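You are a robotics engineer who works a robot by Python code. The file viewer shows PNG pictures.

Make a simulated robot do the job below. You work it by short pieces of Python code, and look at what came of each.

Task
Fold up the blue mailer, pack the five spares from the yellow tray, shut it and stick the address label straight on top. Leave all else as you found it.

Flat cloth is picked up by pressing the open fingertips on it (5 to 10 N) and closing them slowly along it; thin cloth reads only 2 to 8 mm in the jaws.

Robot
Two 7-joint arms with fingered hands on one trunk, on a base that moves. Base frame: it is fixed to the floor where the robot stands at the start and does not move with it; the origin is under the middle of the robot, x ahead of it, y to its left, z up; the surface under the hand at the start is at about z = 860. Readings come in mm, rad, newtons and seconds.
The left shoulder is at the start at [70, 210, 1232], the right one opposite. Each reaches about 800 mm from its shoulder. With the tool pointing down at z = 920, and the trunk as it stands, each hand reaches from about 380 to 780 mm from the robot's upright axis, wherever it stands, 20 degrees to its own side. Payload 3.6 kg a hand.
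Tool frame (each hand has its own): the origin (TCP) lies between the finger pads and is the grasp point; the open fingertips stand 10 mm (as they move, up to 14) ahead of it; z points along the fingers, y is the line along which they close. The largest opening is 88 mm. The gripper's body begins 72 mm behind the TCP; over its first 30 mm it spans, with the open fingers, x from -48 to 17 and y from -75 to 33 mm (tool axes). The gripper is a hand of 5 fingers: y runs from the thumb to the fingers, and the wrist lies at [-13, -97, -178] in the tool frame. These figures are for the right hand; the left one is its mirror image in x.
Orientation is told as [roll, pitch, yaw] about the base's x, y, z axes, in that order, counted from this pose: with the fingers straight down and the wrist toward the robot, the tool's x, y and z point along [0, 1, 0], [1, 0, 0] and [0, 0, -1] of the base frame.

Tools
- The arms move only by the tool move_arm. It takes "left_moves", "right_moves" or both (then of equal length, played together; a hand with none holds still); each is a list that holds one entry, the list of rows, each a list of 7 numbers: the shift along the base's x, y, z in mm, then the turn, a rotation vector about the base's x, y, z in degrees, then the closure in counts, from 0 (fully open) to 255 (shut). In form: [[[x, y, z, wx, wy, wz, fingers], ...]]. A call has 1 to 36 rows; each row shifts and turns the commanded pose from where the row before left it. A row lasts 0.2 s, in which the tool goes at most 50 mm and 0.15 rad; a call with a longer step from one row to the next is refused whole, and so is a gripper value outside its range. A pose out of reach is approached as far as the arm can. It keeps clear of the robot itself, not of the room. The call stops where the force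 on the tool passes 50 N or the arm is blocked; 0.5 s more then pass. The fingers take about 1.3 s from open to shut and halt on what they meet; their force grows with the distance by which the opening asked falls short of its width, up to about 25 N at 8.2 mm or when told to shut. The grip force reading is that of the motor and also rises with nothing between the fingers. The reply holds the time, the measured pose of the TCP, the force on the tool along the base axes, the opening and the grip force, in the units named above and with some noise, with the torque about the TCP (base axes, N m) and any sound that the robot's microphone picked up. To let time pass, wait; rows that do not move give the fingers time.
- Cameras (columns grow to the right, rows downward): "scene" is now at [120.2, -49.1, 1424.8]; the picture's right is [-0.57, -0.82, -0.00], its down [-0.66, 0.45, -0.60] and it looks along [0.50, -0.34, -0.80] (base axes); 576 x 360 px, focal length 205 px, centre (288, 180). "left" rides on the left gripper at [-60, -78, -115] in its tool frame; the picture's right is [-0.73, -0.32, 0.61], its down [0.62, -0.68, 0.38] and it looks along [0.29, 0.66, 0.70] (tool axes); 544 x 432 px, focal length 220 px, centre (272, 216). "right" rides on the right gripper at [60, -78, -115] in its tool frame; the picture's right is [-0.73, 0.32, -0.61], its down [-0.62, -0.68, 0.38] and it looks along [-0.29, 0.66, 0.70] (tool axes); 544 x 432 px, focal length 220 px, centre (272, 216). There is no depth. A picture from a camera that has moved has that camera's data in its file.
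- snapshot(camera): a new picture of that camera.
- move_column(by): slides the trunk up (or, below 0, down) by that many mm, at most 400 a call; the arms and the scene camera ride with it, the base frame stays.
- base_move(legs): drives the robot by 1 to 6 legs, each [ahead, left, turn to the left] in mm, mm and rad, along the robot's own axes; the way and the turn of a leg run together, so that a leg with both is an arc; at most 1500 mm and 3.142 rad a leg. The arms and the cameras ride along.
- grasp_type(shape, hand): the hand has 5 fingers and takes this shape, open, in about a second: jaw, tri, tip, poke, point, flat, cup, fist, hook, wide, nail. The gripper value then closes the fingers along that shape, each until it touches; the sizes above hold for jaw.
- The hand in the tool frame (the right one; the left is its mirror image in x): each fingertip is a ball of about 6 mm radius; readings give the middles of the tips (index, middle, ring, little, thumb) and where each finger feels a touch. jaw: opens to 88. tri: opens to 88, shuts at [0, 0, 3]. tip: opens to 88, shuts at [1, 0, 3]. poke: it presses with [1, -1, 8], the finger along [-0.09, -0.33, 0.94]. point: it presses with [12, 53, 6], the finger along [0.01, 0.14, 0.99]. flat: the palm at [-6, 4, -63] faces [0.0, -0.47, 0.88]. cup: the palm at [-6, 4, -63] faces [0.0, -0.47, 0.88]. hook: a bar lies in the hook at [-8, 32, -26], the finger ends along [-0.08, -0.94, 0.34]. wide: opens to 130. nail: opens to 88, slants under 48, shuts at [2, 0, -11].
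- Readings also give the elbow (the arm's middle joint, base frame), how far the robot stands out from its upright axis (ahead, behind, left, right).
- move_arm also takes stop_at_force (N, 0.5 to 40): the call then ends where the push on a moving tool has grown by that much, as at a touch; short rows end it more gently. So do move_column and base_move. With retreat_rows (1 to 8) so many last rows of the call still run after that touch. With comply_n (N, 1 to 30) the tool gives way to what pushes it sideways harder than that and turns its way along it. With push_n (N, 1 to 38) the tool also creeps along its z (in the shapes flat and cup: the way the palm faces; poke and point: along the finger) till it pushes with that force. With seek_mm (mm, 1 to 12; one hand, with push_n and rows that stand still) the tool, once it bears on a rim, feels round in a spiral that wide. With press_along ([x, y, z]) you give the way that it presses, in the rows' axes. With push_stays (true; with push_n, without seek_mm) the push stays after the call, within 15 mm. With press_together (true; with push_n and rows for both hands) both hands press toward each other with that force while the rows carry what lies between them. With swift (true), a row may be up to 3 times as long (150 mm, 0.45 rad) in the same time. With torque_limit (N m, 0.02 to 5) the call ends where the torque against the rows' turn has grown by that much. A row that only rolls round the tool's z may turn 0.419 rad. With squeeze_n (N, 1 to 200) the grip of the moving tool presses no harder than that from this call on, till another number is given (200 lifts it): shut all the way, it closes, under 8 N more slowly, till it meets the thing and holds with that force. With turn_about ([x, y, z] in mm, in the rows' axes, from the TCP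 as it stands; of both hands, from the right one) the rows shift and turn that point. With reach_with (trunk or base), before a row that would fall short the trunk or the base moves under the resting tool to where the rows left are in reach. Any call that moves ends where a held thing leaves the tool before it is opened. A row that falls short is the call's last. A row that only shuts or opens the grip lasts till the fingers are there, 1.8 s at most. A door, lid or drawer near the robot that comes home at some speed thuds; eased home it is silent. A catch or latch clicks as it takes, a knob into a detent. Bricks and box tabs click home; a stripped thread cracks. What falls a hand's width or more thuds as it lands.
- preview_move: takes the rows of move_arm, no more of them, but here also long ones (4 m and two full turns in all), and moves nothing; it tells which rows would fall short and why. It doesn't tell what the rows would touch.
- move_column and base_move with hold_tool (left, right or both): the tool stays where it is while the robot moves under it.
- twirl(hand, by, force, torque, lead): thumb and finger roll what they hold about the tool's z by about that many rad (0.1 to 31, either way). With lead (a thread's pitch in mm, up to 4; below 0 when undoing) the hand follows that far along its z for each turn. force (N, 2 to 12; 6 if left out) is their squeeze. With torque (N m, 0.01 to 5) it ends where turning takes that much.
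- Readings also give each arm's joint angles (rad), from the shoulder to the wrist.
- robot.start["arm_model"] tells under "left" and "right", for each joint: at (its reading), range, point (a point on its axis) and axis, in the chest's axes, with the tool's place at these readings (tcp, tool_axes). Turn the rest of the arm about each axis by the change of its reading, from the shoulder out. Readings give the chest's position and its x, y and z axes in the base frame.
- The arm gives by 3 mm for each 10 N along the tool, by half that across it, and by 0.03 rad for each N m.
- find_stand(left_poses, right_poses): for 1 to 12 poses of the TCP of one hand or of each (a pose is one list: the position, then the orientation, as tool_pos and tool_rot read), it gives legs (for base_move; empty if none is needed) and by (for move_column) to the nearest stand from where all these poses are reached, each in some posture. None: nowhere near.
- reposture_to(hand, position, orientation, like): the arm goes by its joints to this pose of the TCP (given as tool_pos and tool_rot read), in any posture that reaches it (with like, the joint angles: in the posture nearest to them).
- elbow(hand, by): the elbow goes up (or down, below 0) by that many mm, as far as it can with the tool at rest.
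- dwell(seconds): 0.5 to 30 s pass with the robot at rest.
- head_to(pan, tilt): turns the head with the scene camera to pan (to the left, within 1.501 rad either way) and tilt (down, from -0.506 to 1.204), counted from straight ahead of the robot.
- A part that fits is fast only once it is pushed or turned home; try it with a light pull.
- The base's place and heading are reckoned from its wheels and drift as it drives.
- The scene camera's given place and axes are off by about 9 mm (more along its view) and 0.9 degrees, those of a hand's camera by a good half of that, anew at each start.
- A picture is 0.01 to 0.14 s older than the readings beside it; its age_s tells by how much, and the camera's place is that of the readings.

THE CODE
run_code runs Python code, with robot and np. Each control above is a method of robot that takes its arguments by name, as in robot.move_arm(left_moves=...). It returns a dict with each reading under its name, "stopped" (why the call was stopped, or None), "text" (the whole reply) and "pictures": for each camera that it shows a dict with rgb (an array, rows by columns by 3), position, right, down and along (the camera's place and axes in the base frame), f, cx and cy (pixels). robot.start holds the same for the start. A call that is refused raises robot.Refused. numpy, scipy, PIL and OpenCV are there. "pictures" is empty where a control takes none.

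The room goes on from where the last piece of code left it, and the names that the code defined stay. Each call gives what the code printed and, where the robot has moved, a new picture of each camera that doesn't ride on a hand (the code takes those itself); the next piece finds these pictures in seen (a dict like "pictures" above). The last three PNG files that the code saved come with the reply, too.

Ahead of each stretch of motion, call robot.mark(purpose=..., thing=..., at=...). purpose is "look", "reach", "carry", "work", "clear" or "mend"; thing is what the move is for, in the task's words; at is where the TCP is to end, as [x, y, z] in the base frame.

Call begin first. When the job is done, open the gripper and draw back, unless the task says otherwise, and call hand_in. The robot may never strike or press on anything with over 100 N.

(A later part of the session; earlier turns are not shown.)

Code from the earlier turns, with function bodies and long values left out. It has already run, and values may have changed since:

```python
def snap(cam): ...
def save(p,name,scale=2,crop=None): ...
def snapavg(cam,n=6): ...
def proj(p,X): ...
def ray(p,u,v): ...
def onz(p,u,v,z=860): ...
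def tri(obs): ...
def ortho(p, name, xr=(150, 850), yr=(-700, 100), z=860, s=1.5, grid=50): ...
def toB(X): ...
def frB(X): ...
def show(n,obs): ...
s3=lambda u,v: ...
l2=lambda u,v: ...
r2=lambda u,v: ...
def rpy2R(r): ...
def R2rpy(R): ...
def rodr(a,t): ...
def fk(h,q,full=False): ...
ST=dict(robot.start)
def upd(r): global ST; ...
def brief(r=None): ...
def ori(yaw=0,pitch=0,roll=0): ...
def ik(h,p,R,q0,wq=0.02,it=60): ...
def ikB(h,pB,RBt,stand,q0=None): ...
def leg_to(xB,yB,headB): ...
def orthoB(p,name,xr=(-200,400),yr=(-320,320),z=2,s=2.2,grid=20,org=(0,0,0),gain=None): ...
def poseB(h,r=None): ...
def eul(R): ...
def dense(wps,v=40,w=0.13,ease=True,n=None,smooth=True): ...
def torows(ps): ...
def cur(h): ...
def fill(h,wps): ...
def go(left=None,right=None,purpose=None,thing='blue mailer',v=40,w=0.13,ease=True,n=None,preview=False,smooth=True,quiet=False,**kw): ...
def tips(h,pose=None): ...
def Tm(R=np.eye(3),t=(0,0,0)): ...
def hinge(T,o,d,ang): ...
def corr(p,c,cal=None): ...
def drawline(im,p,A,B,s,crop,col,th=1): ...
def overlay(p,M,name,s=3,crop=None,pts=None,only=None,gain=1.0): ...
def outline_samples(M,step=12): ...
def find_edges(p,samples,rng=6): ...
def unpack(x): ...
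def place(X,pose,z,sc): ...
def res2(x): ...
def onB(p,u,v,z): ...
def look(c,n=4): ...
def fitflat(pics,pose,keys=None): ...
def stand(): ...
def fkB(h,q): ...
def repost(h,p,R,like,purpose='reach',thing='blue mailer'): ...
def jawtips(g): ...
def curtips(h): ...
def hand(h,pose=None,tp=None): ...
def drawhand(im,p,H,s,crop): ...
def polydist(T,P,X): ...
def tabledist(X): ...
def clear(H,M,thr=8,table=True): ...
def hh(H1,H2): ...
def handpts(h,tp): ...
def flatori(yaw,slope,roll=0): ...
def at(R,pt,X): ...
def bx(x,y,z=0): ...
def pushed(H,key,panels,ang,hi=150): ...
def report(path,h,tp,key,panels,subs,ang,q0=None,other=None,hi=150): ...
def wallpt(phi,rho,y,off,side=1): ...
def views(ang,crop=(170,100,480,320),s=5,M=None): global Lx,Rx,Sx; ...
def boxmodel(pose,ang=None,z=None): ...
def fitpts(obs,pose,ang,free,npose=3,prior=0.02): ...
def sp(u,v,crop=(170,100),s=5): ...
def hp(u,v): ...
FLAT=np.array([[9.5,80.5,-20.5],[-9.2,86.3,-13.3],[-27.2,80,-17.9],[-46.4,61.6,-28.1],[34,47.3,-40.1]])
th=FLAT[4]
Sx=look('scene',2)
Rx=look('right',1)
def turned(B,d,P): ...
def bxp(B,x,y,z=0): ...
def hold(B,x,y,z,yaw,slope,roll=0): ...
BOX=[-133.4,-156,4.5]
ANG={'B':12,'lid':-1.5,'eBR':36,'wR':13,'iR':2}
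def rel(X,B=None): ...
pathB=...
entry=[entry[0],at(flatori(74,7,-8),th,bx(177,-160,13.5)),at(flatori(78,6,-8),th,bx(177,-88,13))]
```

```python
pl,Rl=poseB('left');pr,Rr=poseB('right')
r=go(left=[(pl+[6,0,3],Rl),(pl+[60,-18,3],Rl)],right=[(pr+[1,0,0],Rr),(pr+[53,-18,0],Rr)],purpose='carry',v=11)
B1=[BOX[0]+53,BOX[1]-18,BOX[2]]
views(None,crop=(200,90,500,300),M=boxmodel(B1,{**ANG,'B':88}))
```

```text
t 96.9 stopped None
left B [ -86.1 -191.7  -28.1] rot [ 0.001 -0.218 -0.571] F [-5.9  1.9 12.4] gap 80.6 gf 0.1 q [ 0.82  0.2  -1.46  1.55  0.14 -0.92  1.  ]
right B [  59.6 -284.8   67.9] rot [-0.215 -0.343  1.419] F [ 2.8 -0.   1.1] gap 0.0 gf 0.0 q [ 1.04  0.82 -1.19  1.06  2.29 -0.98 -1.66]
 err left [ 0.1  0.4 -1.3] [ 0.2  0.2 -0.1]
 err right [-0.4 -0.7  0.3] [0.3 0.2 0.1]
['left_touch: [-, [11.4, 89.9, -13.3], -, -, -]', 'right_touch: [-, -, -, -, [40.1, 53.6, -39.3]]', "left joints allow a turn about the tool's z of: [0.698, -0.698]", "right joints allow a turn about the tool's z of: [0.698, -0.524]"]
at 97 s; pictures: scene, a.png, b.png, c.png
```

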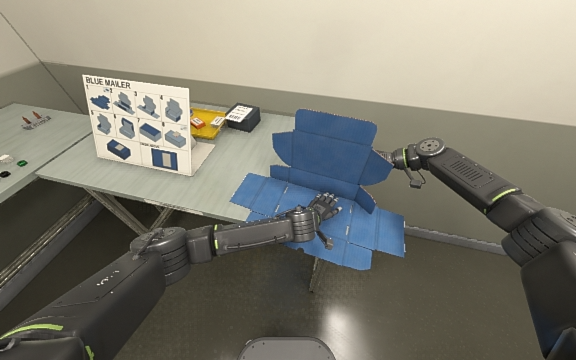

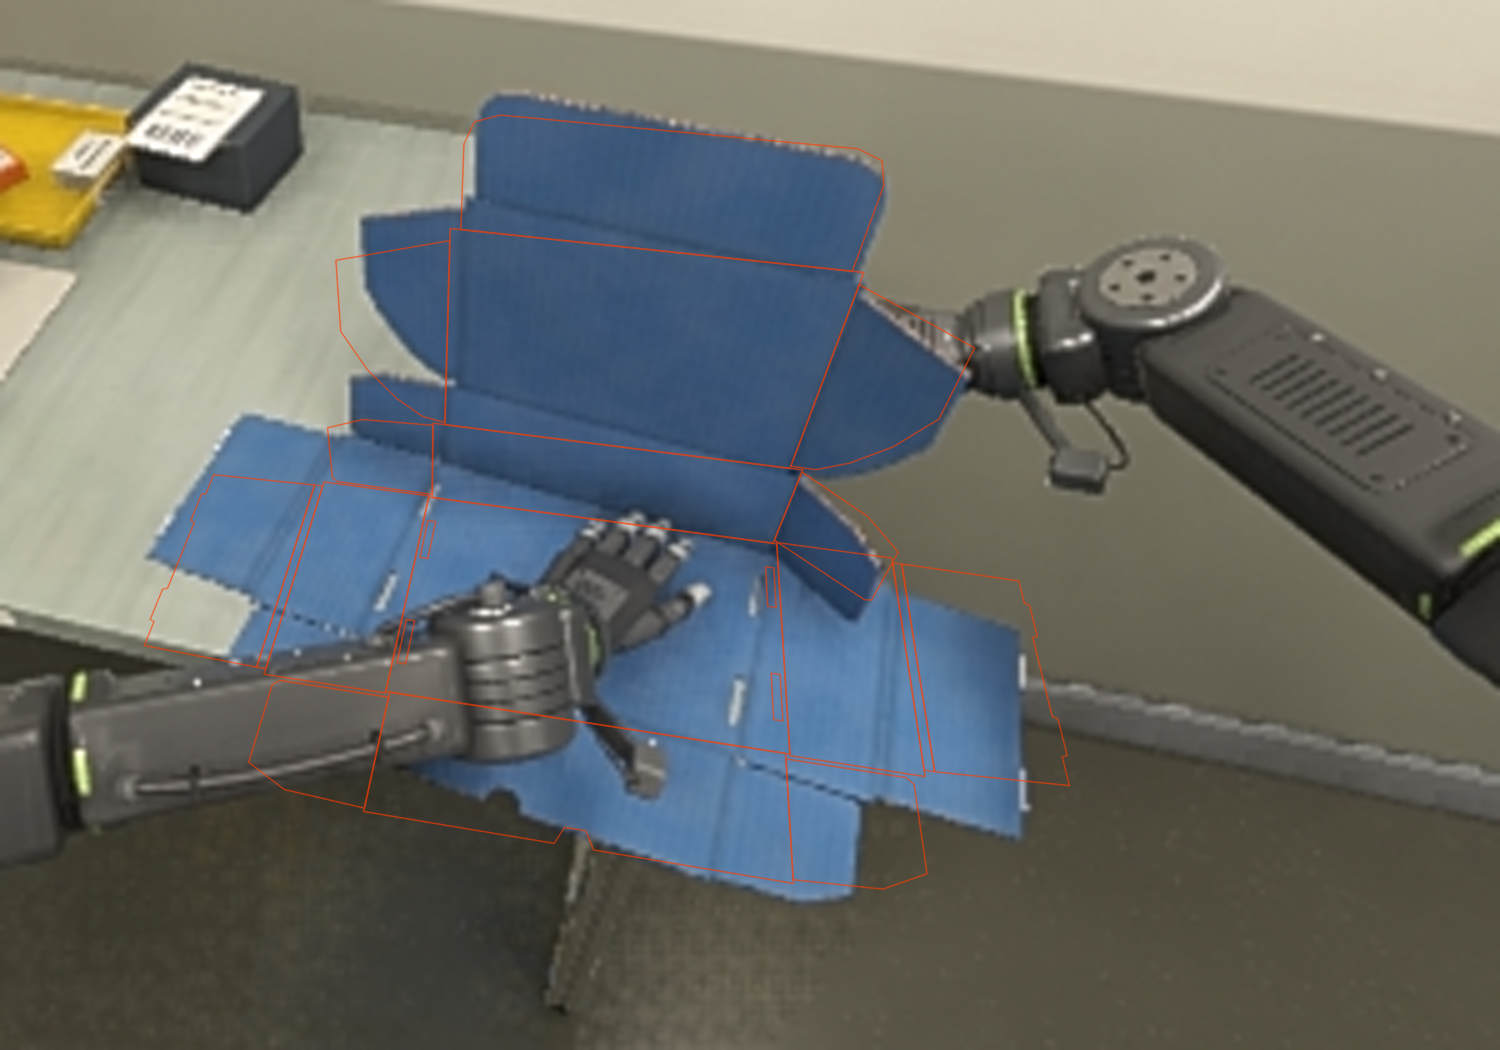

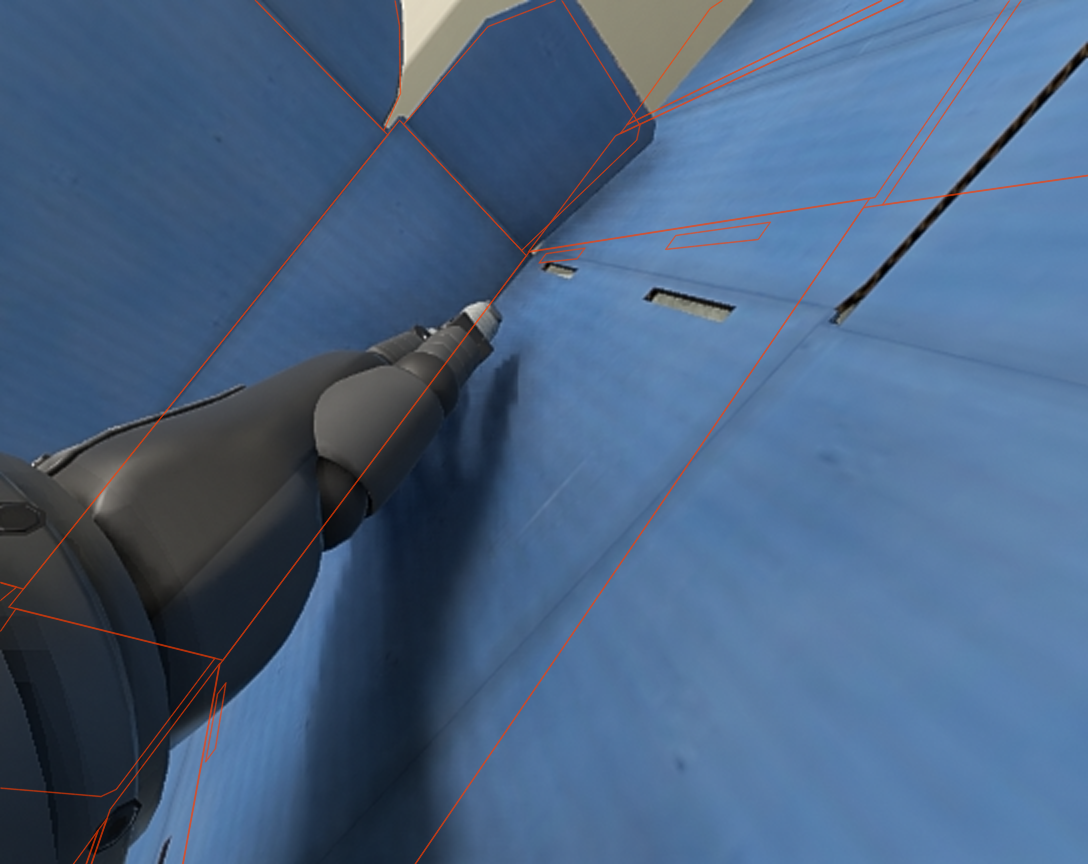

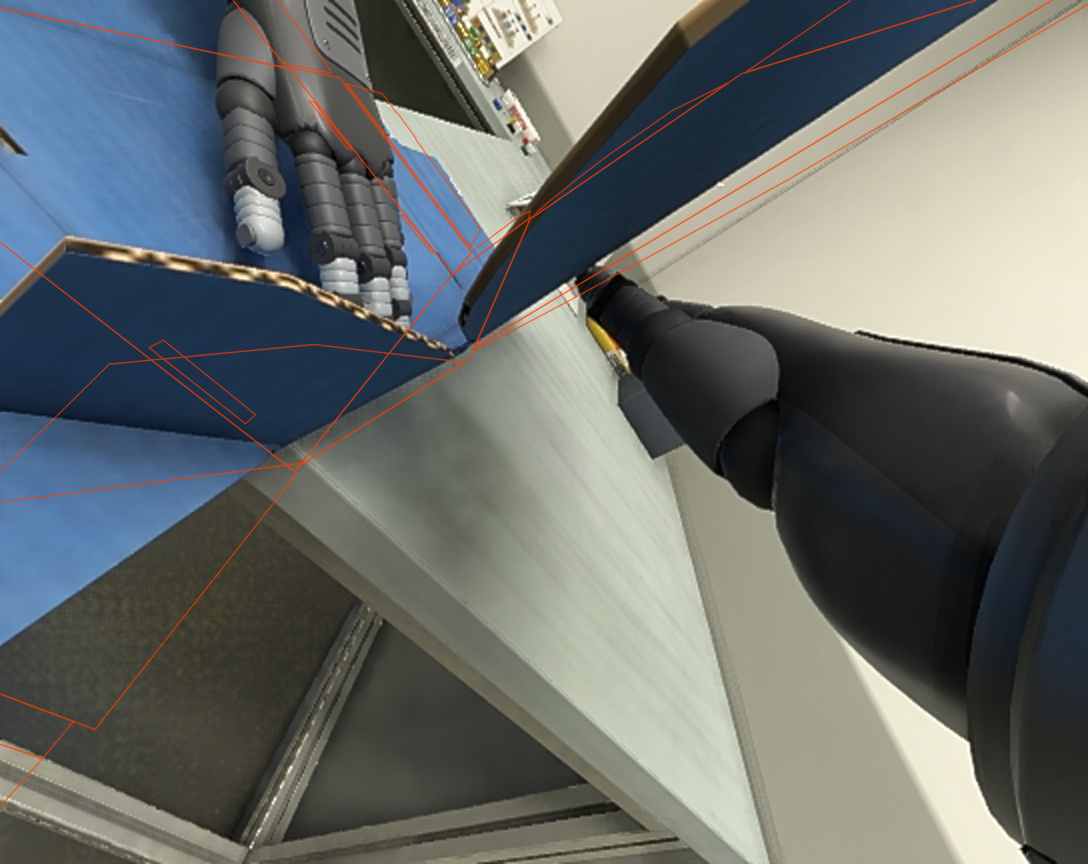

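```python
c2=(200,90);s2=lambda u,v:sp(u,v,c2)
obs=[(Sx,'iR',10,s2(1020,838)),(Sx,'iR',1,s2(1019,633)),(Sx,'iL',1,s2(146,557)),(Sx,'iL',10,s2(243,414)),(Sx,'wL',5,s2(361,217)),(Sx,'wR',5,s2(969,377)),(Sx,'eFR',3,s2(852,896)),(Sx,'base',(-41,-117),s2(737,701)),(Sx,'base',(41,-117),s2(755,595)),(Sx,'base',(-41,117),s2(386,592)),
(Lx,'base',(-78,-120),hp(833,322)),(Lx,'base',(-25,-114),hp(644,299)),(Lx,'base',(-57,-114),hp(726,321)),(Lx,'B',2,hp(402,118)),(Lx,'eBR',2,hp(656,120)),(Rx,'eBR',3,hp(66,238)),(Rx,'B',2,hp(455,355))]
po,an=fitpts(obs,[-80,-170,-7],{**ANG,'B':88},['B','lid','eBR','wR'],3)
BOX=po[:3];M=boxmodel(po,an);print(M['base'][1].round(0),rel(tips('left')).round(0),rel(tips('right')).round(0))
def thpose(phi,rho,y=-88,yaw=83,slope=8,roll=-12): return at(flatori(BOX[2]+yaw,slope,roll),th,wallpt(phi,rho,y,8))
r=go(right=[thpose(70,108,yaw=88),thpose(52,106,yaw=86),thpose(34,104,yaw=85)],purpose='work',v=25)
views(None,crop=(200,90,500,300),M=boxmodel(BOX,{**an,'B':50}))
```

```text
pose [ -69.5 -160.    -5.9    0.     0.     0. ] {'B': 82.3, 'lid': 6.5, 'eBR': 37.0, 'wR': 17.7, 'iR': 2.0} res [1.5 1.  0.5 0.2 0.4 0.7 0.7 0.9 1.1 0.4 2.  1.9 1.  0.9 0.9 0.1 2.7]
[[  19.  -48.    4.]
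 [  -6. -288.    4.]
 [-158. -272.    4.]
 [-133.  -32.    4.]] [[ 56. -61.   7.]
 [ 70. -44.   1.]
 [ 67. -25.   6.]
 [ 51.  -2.   9.]
 [ 14. -76.  17.]] [[116. -44. 109.]
 [133. -34. 111.]
 [152. -39. 116.]
 [173. -60. 120.]
 [ 94. -84. 109.]]
t 98.7 stopped None
left B [ -86.  -190.9  -29. ] rot [ 0.    -0.209 -0.567] F [-2.6  1.2  9.8] gap 80.6 gf 0.1 q [ 0.82  0.2  -1.46  1.54  0.15 -0.92  1.  ]
right B [ 123.1 -302.2   17.8] rot [-0.227 -0.337  1.281] F [ 0.1 -0.4 -0.2] gap 0.0 gf 0.0 q [ 1.14  0.4  -1.15  0.16  2.35 -1.18 -2.  ]
 err right [-3.7  0.1  8.1] [-0.2 -0.4  0.5]
['left_touch: [-, [8.8, 89.2, -12.5], -, -, -]', 'right hand out of reach, approached as far as the arm can: row 5 (row 5: the arm is stretched; short by 4.0 mm and 0.0 rad)', "right joints allow a turn about the tool's z of: [0.0, 0.0]"]
at 99 s; pictures: scene, a.png, b.png, c.png
```

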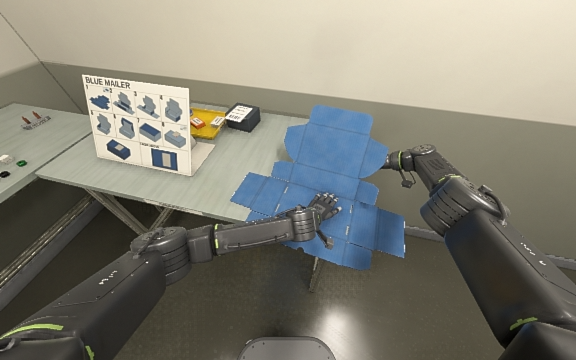

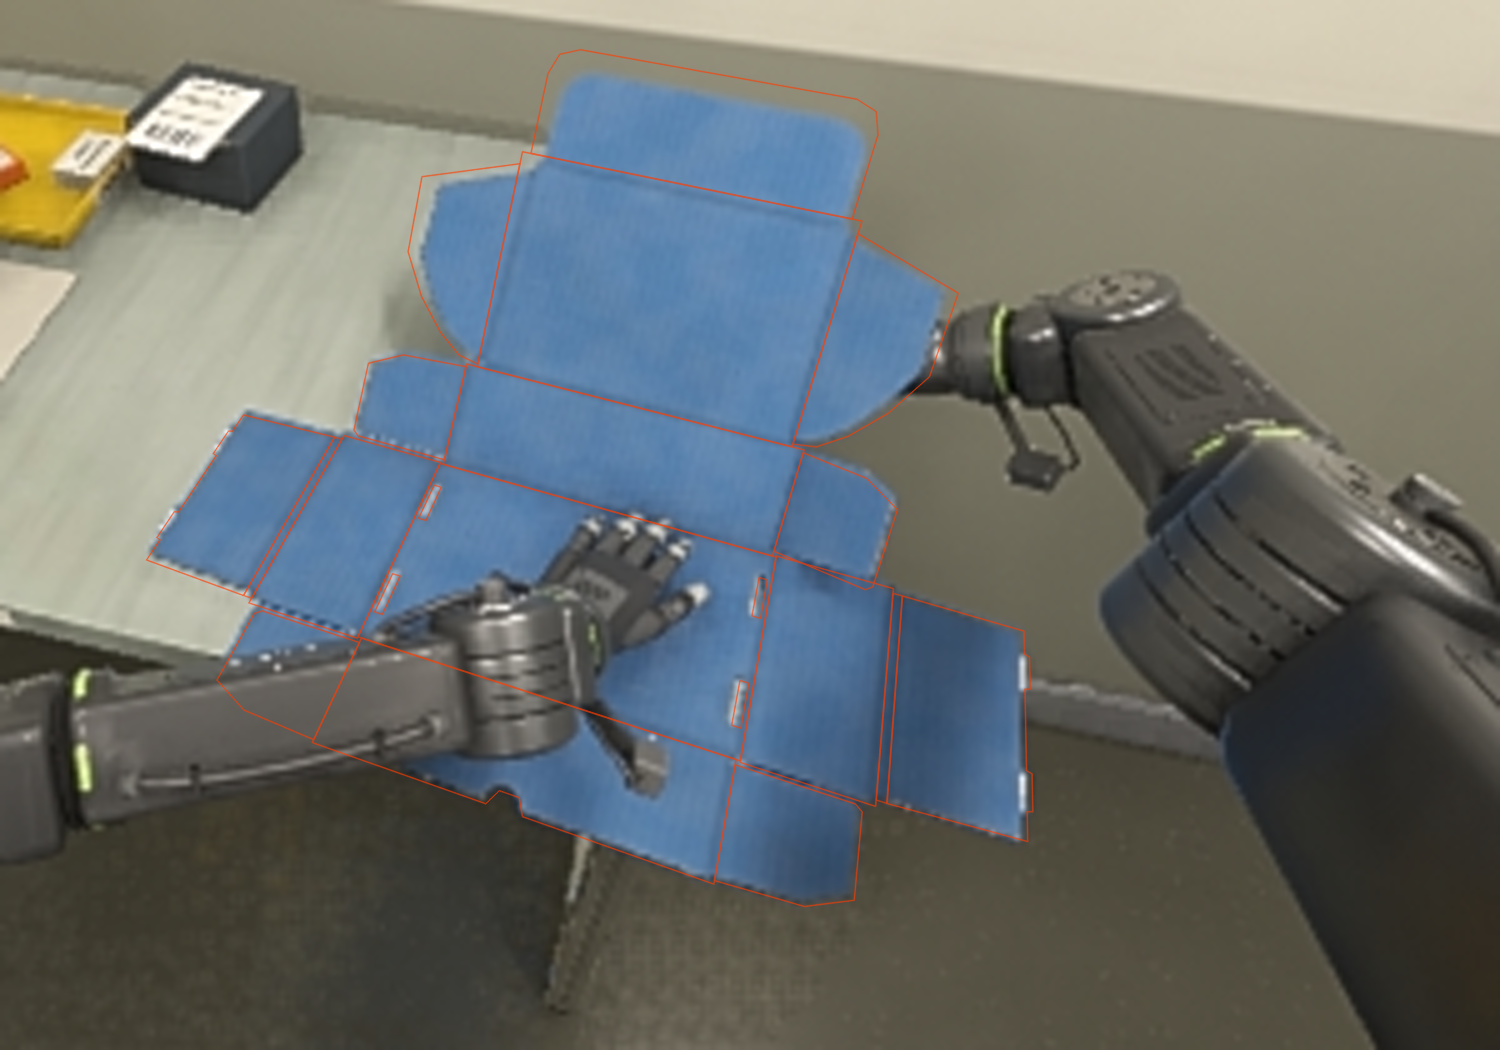

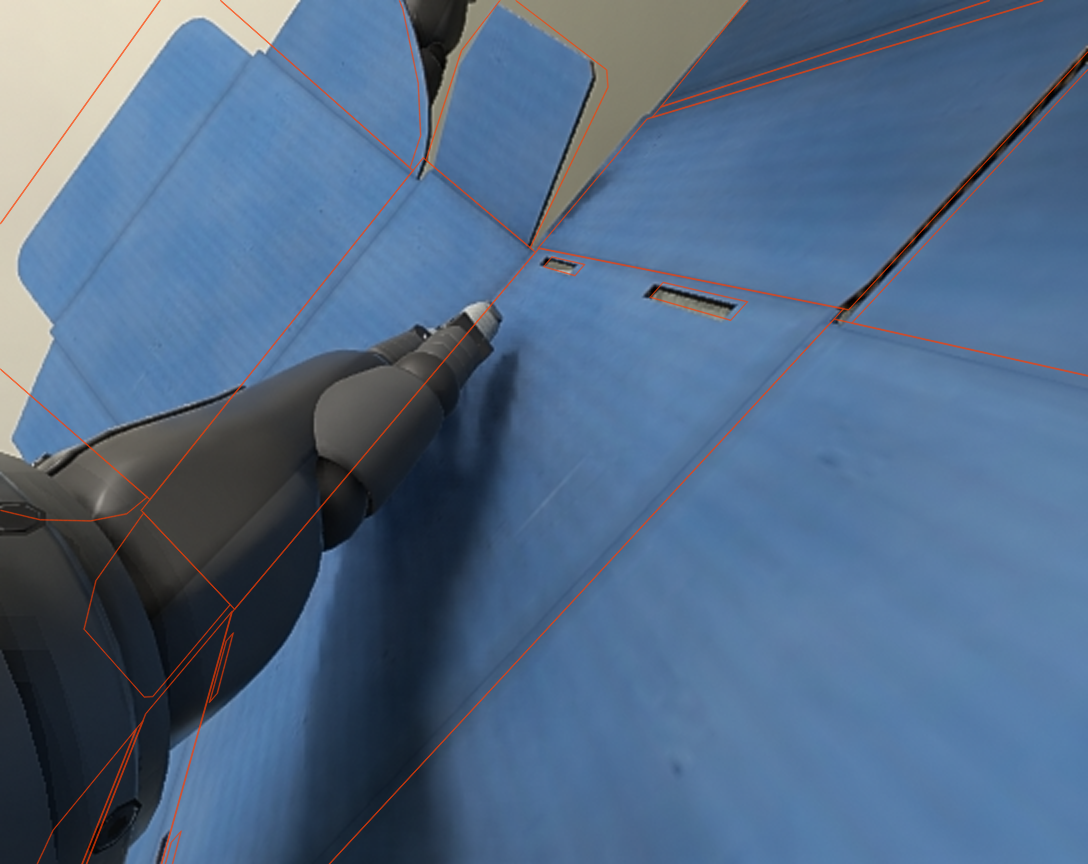

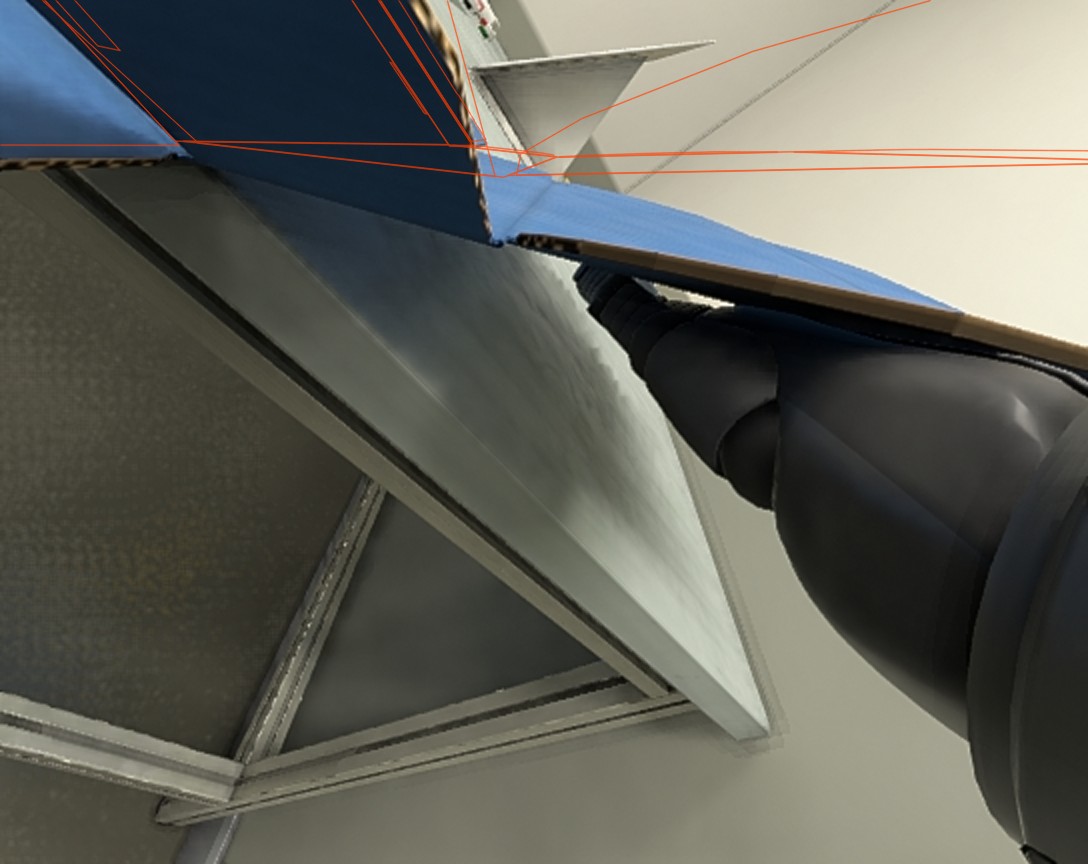

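```python
obs=[(Sx,'iR',10,s2(1020,838)),(Sx,'iL',1,s2(146,557)),(Sx,'iL',10,s2(243,412)),(Sx,'wL',5,s2(436,186)),(Sx,'wR',5,s2(940,287)),(Sx,'lid',1,s2(541,159)),(Sx,'base',(-41,-117),s2(737,701)),(Sx,'base',(41,-117),s2(755,595)),(Sx,'base',(-41,117),s2(386,592)),
(Lx,'base',(-78,-120),hp(833,323)),(Lx,'base',(-25,-114),hp(644,295)),(Lx,'base',(-57,-114),hp(726,319)),(Lx,'B',2,hp(430,170)),(Lx,'eBR',2,hp(591,63)),(Lx,'lid',2,hp(257,51)),(Lx,'lid',1,hp(51,332)),(Rx,'B',2,hp(492,241))]
po,an=fitpts(obs,BOX,{**an,'B':43},['B','lid','eBR','wR'],3)
BOX=po[:3];ANG=an;print(clear(hand('right'),boxmodel(BOX,an),10))
```

```text
pose [ -68.4 -159.9   -6.2    0.     0.     0. ] {'B': 39.8, 'lid': 3.9, 'eBR': 37.0, 'wR': 30.7, 'iR': 2.0} res [1.5 0.3 0.4 0.6 0.6 1.3 0.8 1.1 0.3 2.  2.6 1.6 3.5 0.2 1.4 0.8 2.8]
{'lid': ('thumb', -1), 'wR': ('thumb', -1)}
at 99 s; pictures: none, as the robot has not moved
```

```python
pl,Rl=poseB('left')
wl=hold(BOX,49,-52,8,-17,16)
r=go(left=[(pl+[-2,0,17],Rl),(wl[0]+[2,0,4],wl[1]),wl],purpose='reach',v=12,quiet=True)
r=go(left=[(None,None)],n=7,ease=False,push_n=15,press_along=[0,0,-1],push_stays=True,quiet=True)
print(rel(tips('left')).round(0))
r=go(right=[thpose(55,104,yaw=85),thpose(72,104,yaw=86),thpose(90,104,yaw=86),thpose(106,104,yaw=86)],purpose='work',v=16)
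views(None,crop=(200,90,500,300),M=boxmodel(BOX,{**ANG,'B':100,'lid':7,'wR':18}))
```

```text
[[ 39. -69.   4.]
 [ 55. -54.   6.]
 [ 52. -34.   3.]
 [ 35. -10.   8.]
 [ -5. -81.  13.]]
t 105.3 stopped None
left B [-103.3 -193.4  -31.2] rot [-0.001 -0.225 -0.627] F [ 2.7 -0.7 15.7] gap 0.1 gf 0.1 q [ 0.81  0.24 -1.48  1.6   0.14 -0.89  0.99]
right B [  14.9 -290.9   60.8] rot [-0.213 -0.338  1.275] F [3.8 1.2 0.5] gap 0.0 gf 0.1 q [ 0.95  1.03 -1.23  1.46  2.23 -0.67 -1.45]
 err right [-1.9 -0.5  0.5] [-0.1  0.4 -0.3]
['left_still pressing with: 15', 'left_touch: [[-9.8, 79.8, -15.3], [9.5, 88.6, -14.9], [28.0, 81.0, -15.8], -, -]', 'right_touch: [-, -, -, -, [40.2, 52.2, -40.0]]', "right joints allow a turn about the tool's z of: [0.349, -2.094]"]
at 105 s; pictures: scene, a.png, b.png, c.png
```

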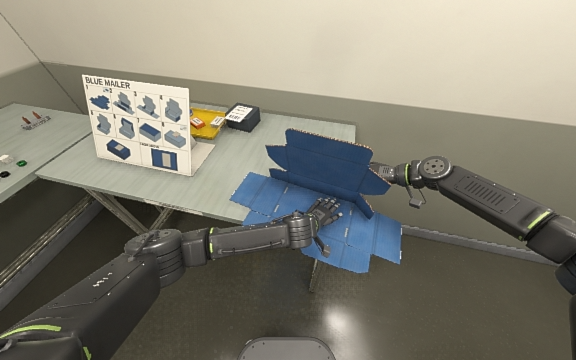

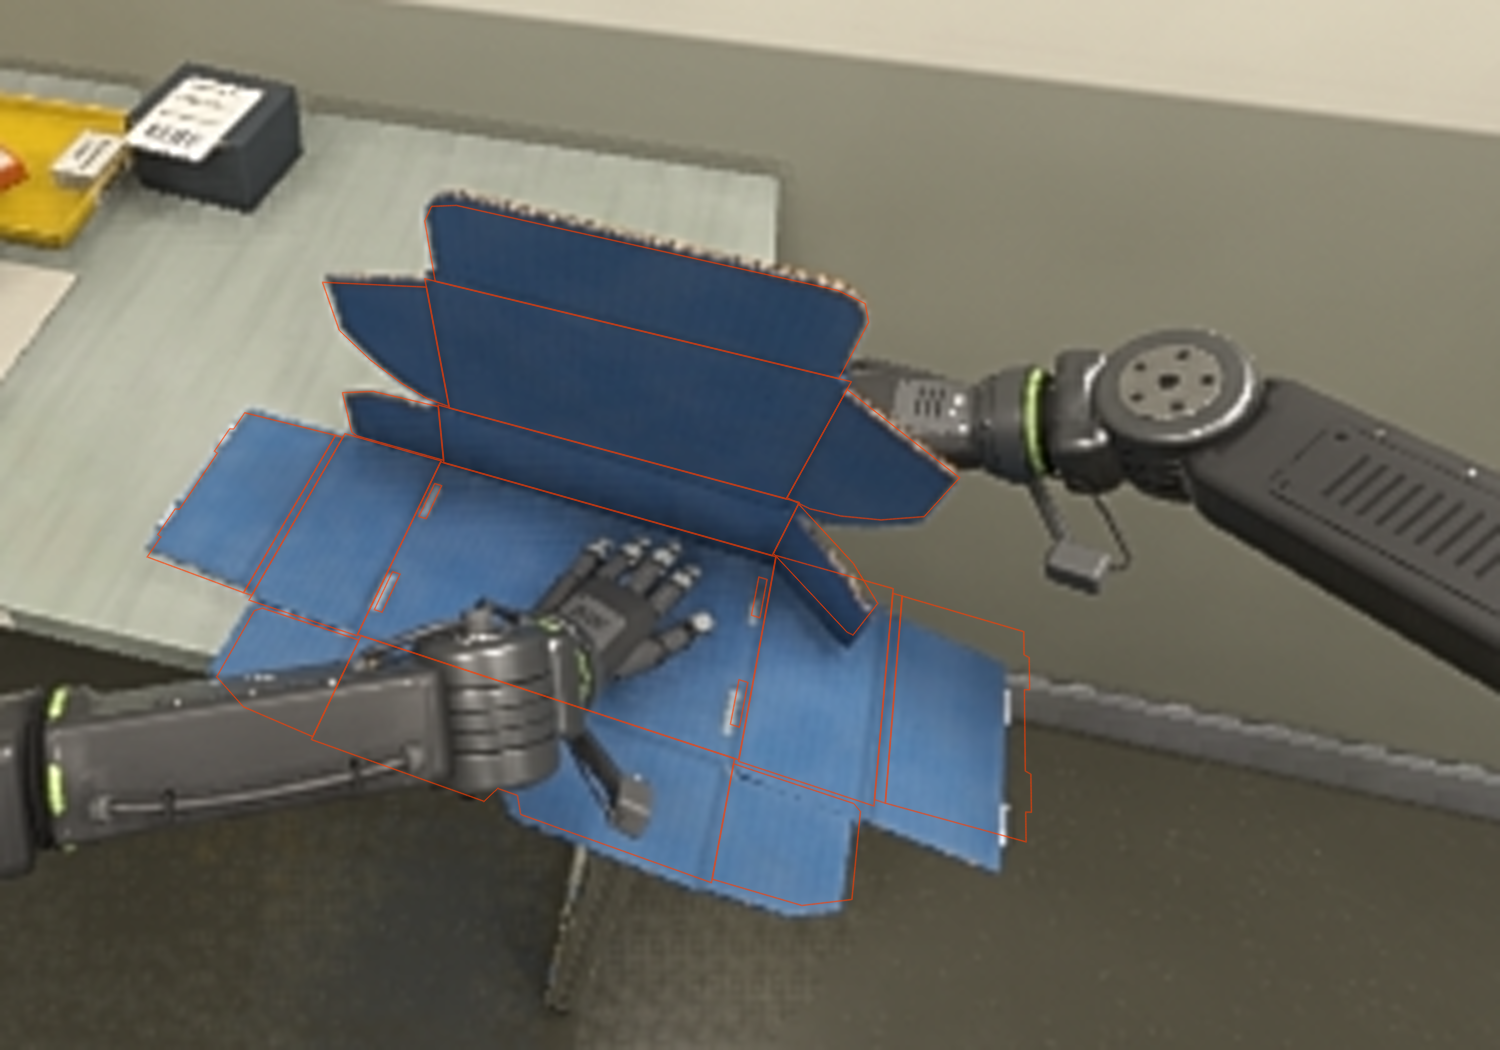

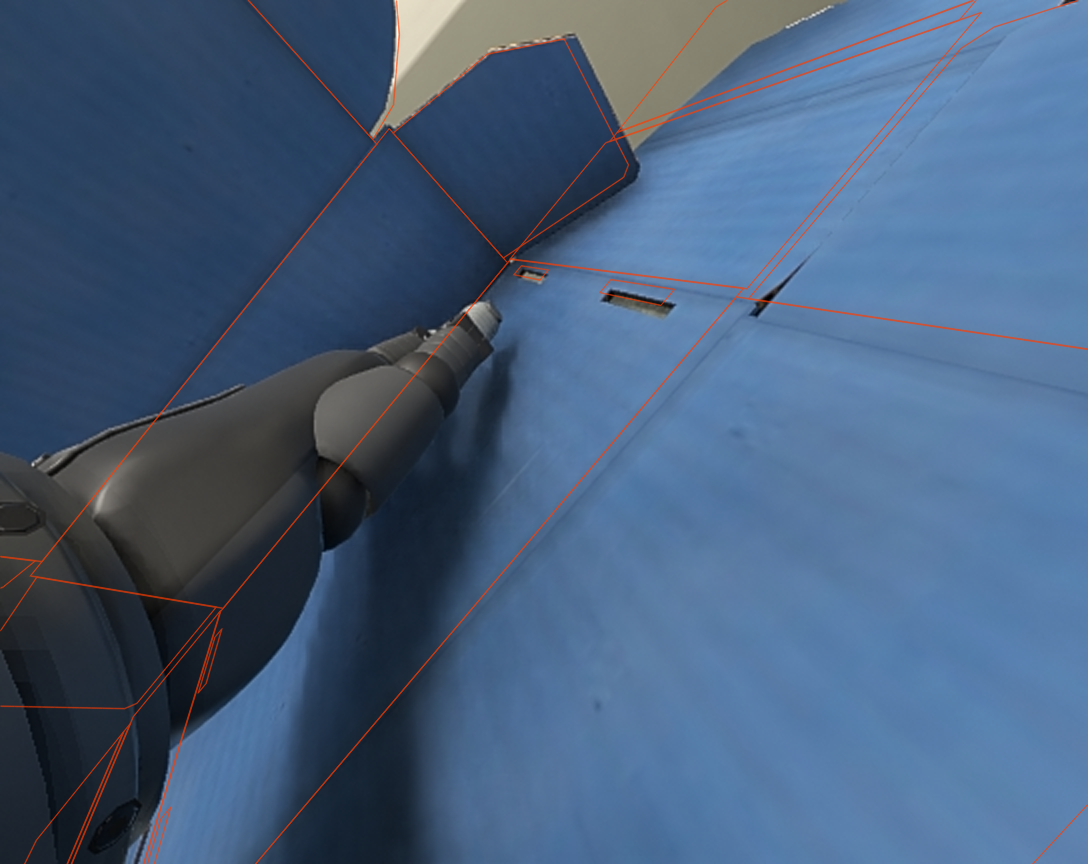

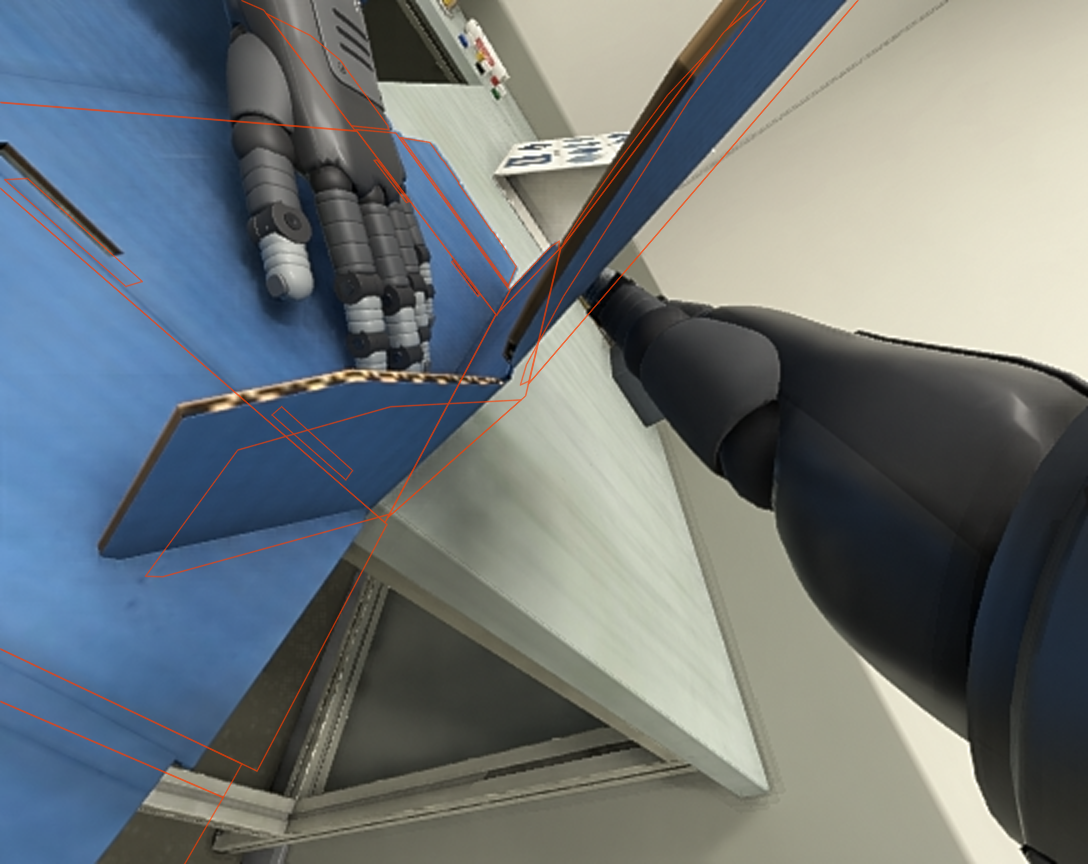

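```python
BOX=[-72,-159,-7.5]
print([(a,clear(hand('left'),boxmodel(BOX,{'B':a-8,'lid':12,'wR':18}),6,False)) for a in (130,135,140,145)])
r=go(right=[thpose(120,103,yaw=86),thpose(136,102,yaw=86,roll=-8)],purpose='work',v=14)
views(None,crop=(200,90,500,300),M=boxmodel(BOX,{**ANG,'B':128,'lid':12,'wR':18,'R':-15}))
```

```text
[(130, {'base': ('middle', -4)}), (135, {'base': ('middle', -4)}), (140, {'base': ('middle', -4)}), (145, {'base': ('middle', -4), 'lid': ('wrist', -6), 'flap': ('wrist', -15)})]
t 107.3 stopped None
left B [-103.9 -194.5  -30.3] rot [-0.004 -0.221 -0.625] F [ 2.4 -0.5 16.5] gap 80.9 gf 0.1 q [ 0.81  0.24 -1.48  1.6   0.14 -0.89  0.99]
right B [ -40.9 -284.8   33.6] rot [-0.145 -0.352  1.225] F [ 2.2 -1.7  3. ] gap 0.0 gf 0.0 q [ 0.86  1.11 -1.29  1.63  2.25 -0.52 -1.41]
 err right [-1.1  0.2  1.9] [0.4 0.1 0. ]
['left_still pressing with: 15', 'left_touch: [[-9.1, 78.7, -15.9], [8.5, 89.1, -13.3], [28.6, 79.6, -16.1], -, -]', 'right_touch: [-, -, -, -, [40.0, 49.1, -34.5]]', "right joints allow a turn about the tool's z of: [0.349, -2.618]"]
at 107 s; pictures: scene, a.png, b.png, c.png
```

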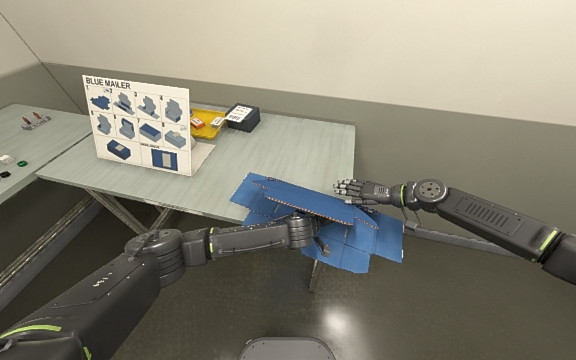

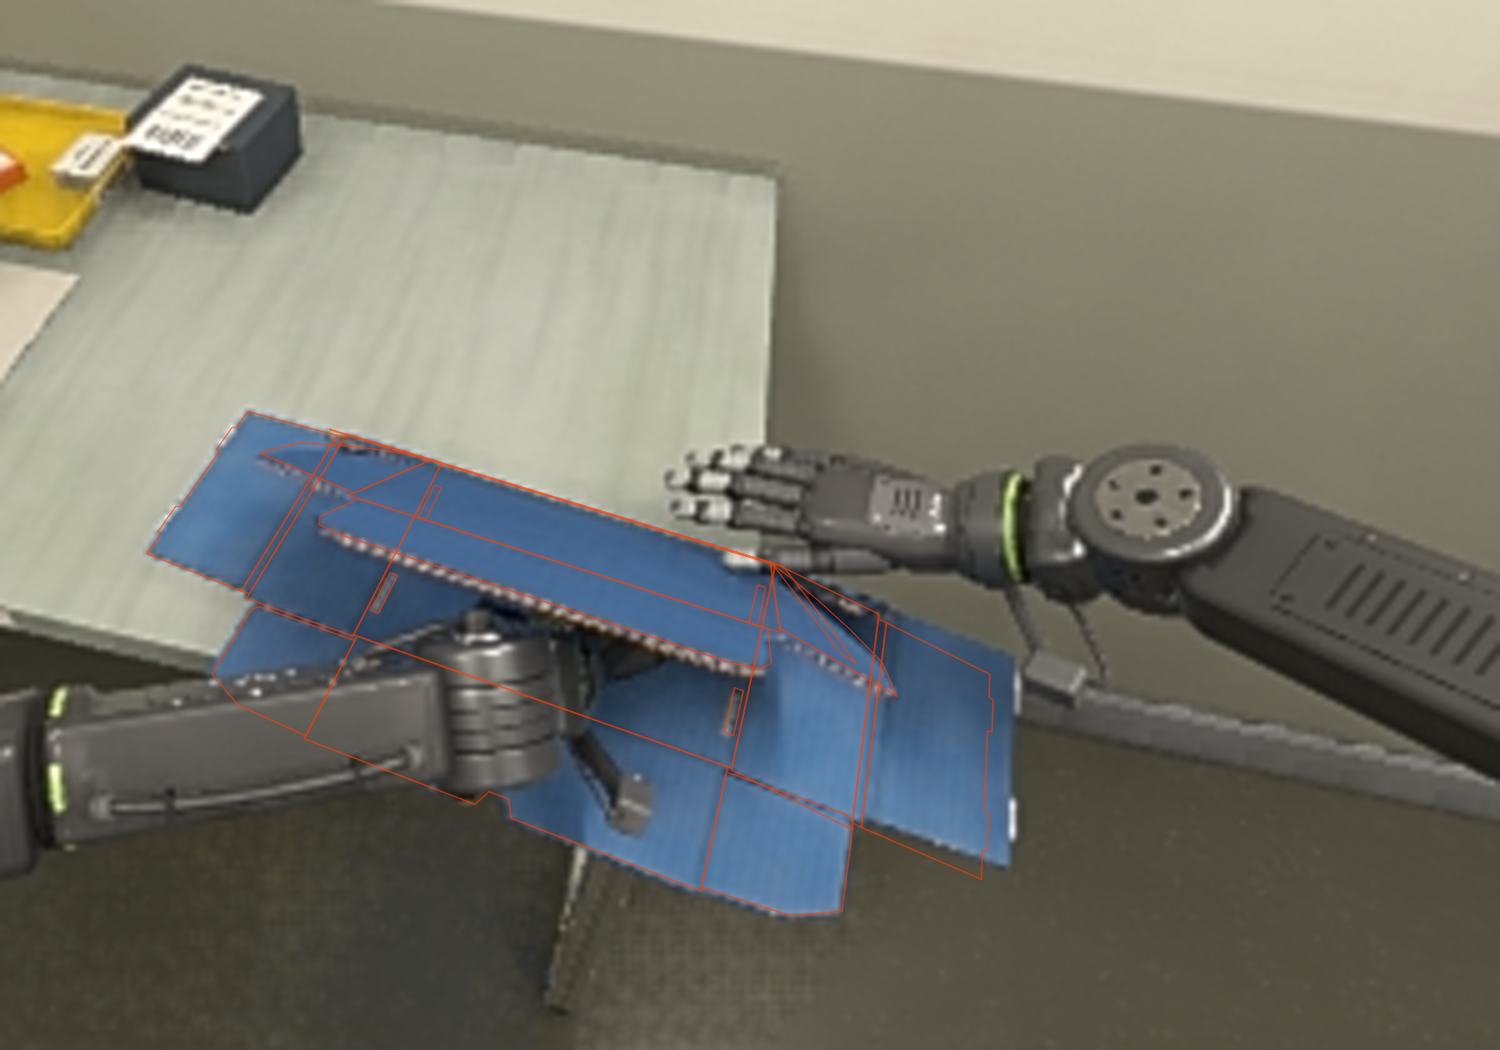

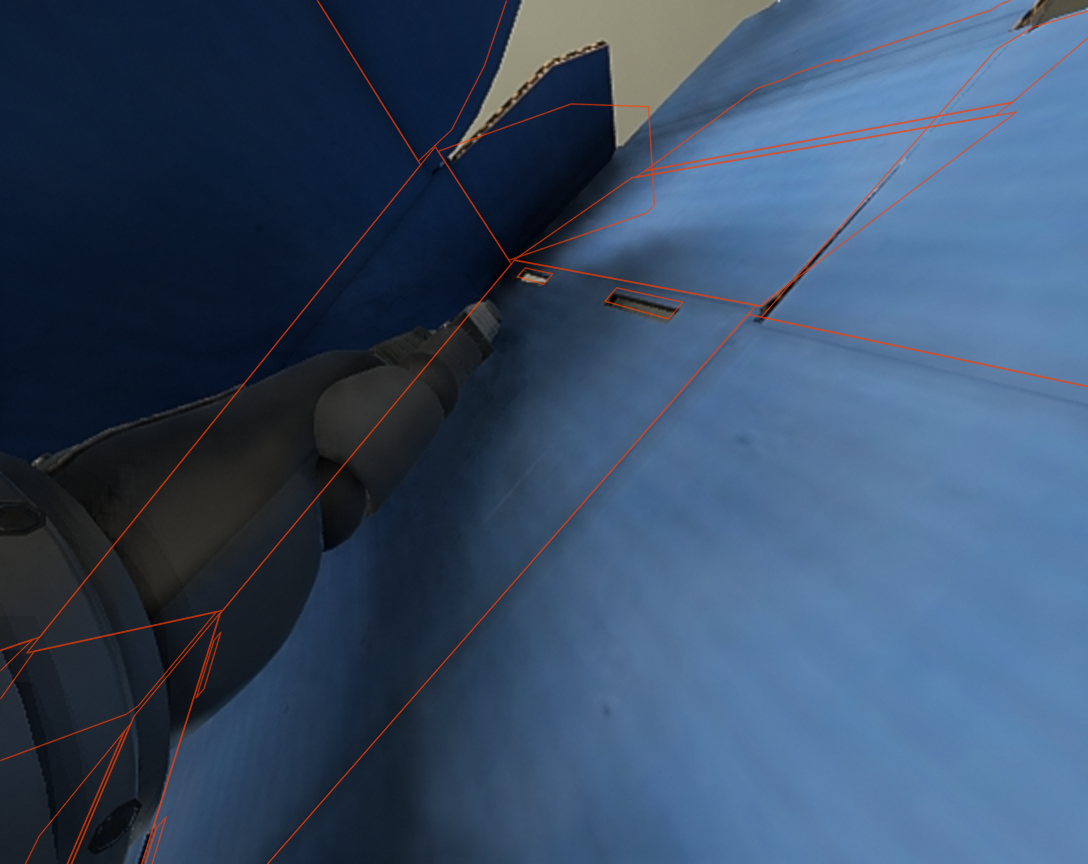

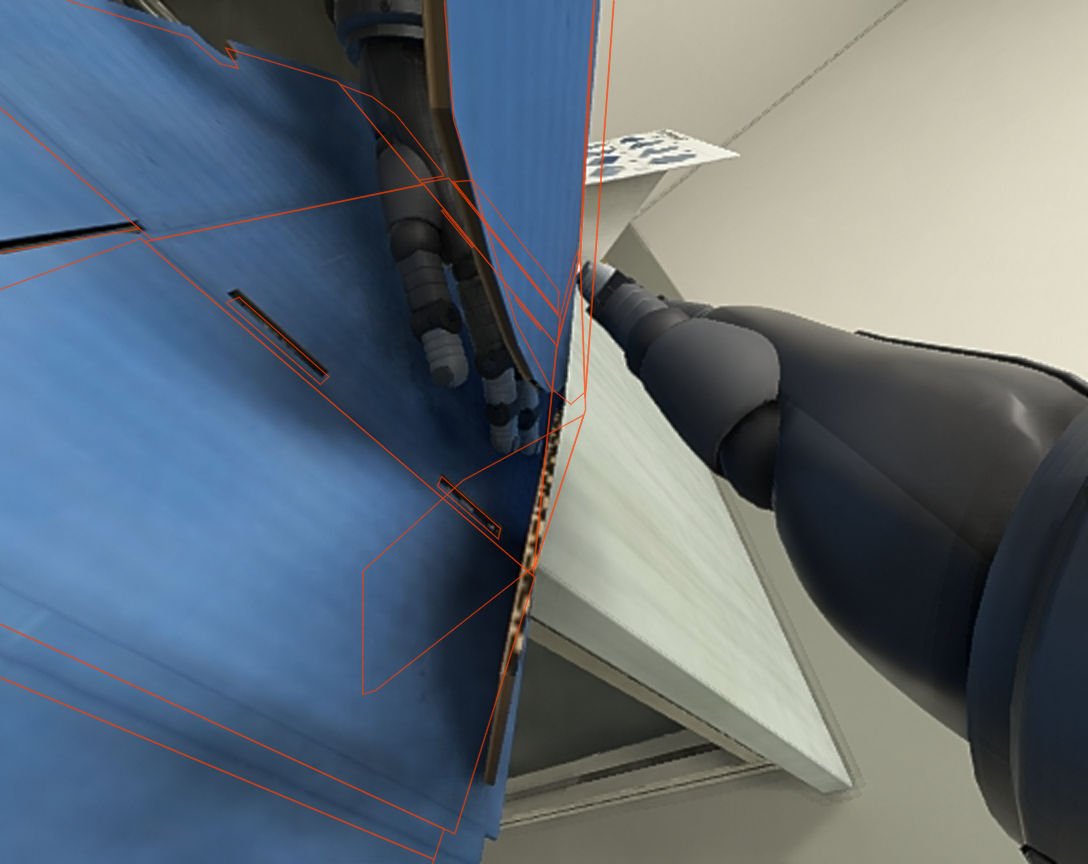

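```python
BOX=[-72,-159,-7.3]
pl,Rl=poseB('left')
PL=[(pl+[-8,0,17],Rl),hold(BOX,-15,-20,16,-20,16),hold(BOX,-70,90,22,-22,20),hold(BOX,-70,215,45,-25,28)]
PR=[thpose(142,101,yaw=86,roll=-6)]
M=boxmodel(BOX,{'B':140,'lid':5,'wR':18})
print([clear(hand('left',d,FLAT),M,5,False) for d in dense(fill('left',PL))])
q=ST['left_joint angles']
for w in PL:
    q,e,er,mg=ikB('left',*w,stand(),q);print(round(e),round(mg,2),q.round(2))
```

```text
[{'base': ('middle', -5), 'lid': ('wrist', -1), 'flap': ('wrist', -7)}, {'B': ('ring', 2), 'lid': ('wrist', -1), 'flap': ('wrist', -16)}, {'flap': ('wrist', -9)}, {}, {}, {}, {}, {}, {}, {}, {}, {}]
0 0.45 [ 0.82  0.25 -1.48  1.67  0.16 -0.95  0.99]
0 0.45 [ 0.75  0.47 -1.46  1.93  0.15 -0.95  0.92]
0 0.36 [ 0.71  0.87 -1.35  2.13  0.39 -0.81  0.7 ]
0 0.49 [ 0.9   1.12 -1.31  2.    1.09 -0.74  0.13]
at 107 s; pictures: none, as the robot has not moved
```

```python
PL[0]=(pl+[-7,0,16],Rl)
r=go(left=PL,purpose='clear',v=38)
views(None,crop=(200,90,500,300),M=boxmodel(BOX,{**ANG,'B':134,'lid':5,'wR':18,'R':-4,'eBR':8}))
```

```text
t 111.0 stopped None
left B [-192.2  102.4   27.4] rot [-0.002  0.04  -0.777] F [-0.3  1.1 -0.1] gap 0.0 gf 0.1 q [ 1.18  1.11 -1.65  1.99  1.09 -0.66  0.22]
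right B [ -40.2 -284.7   30.8] rot [-0.15  -0.344  1.228] F [ 1.  -0.6 -0.6] gap 0.0 gf 0.0 q [ 0.86  1.11 -1.3   1.64  2.24 -0.51 -1.41]
 err left [-0.3  0.9 -7.9] [1.2 2.1 0.1]
["left joints allow a turn about the tool's z of: [2.618, -1.047]"]
at 111 s; pictures: scene, a.png, b.png, c.png
```

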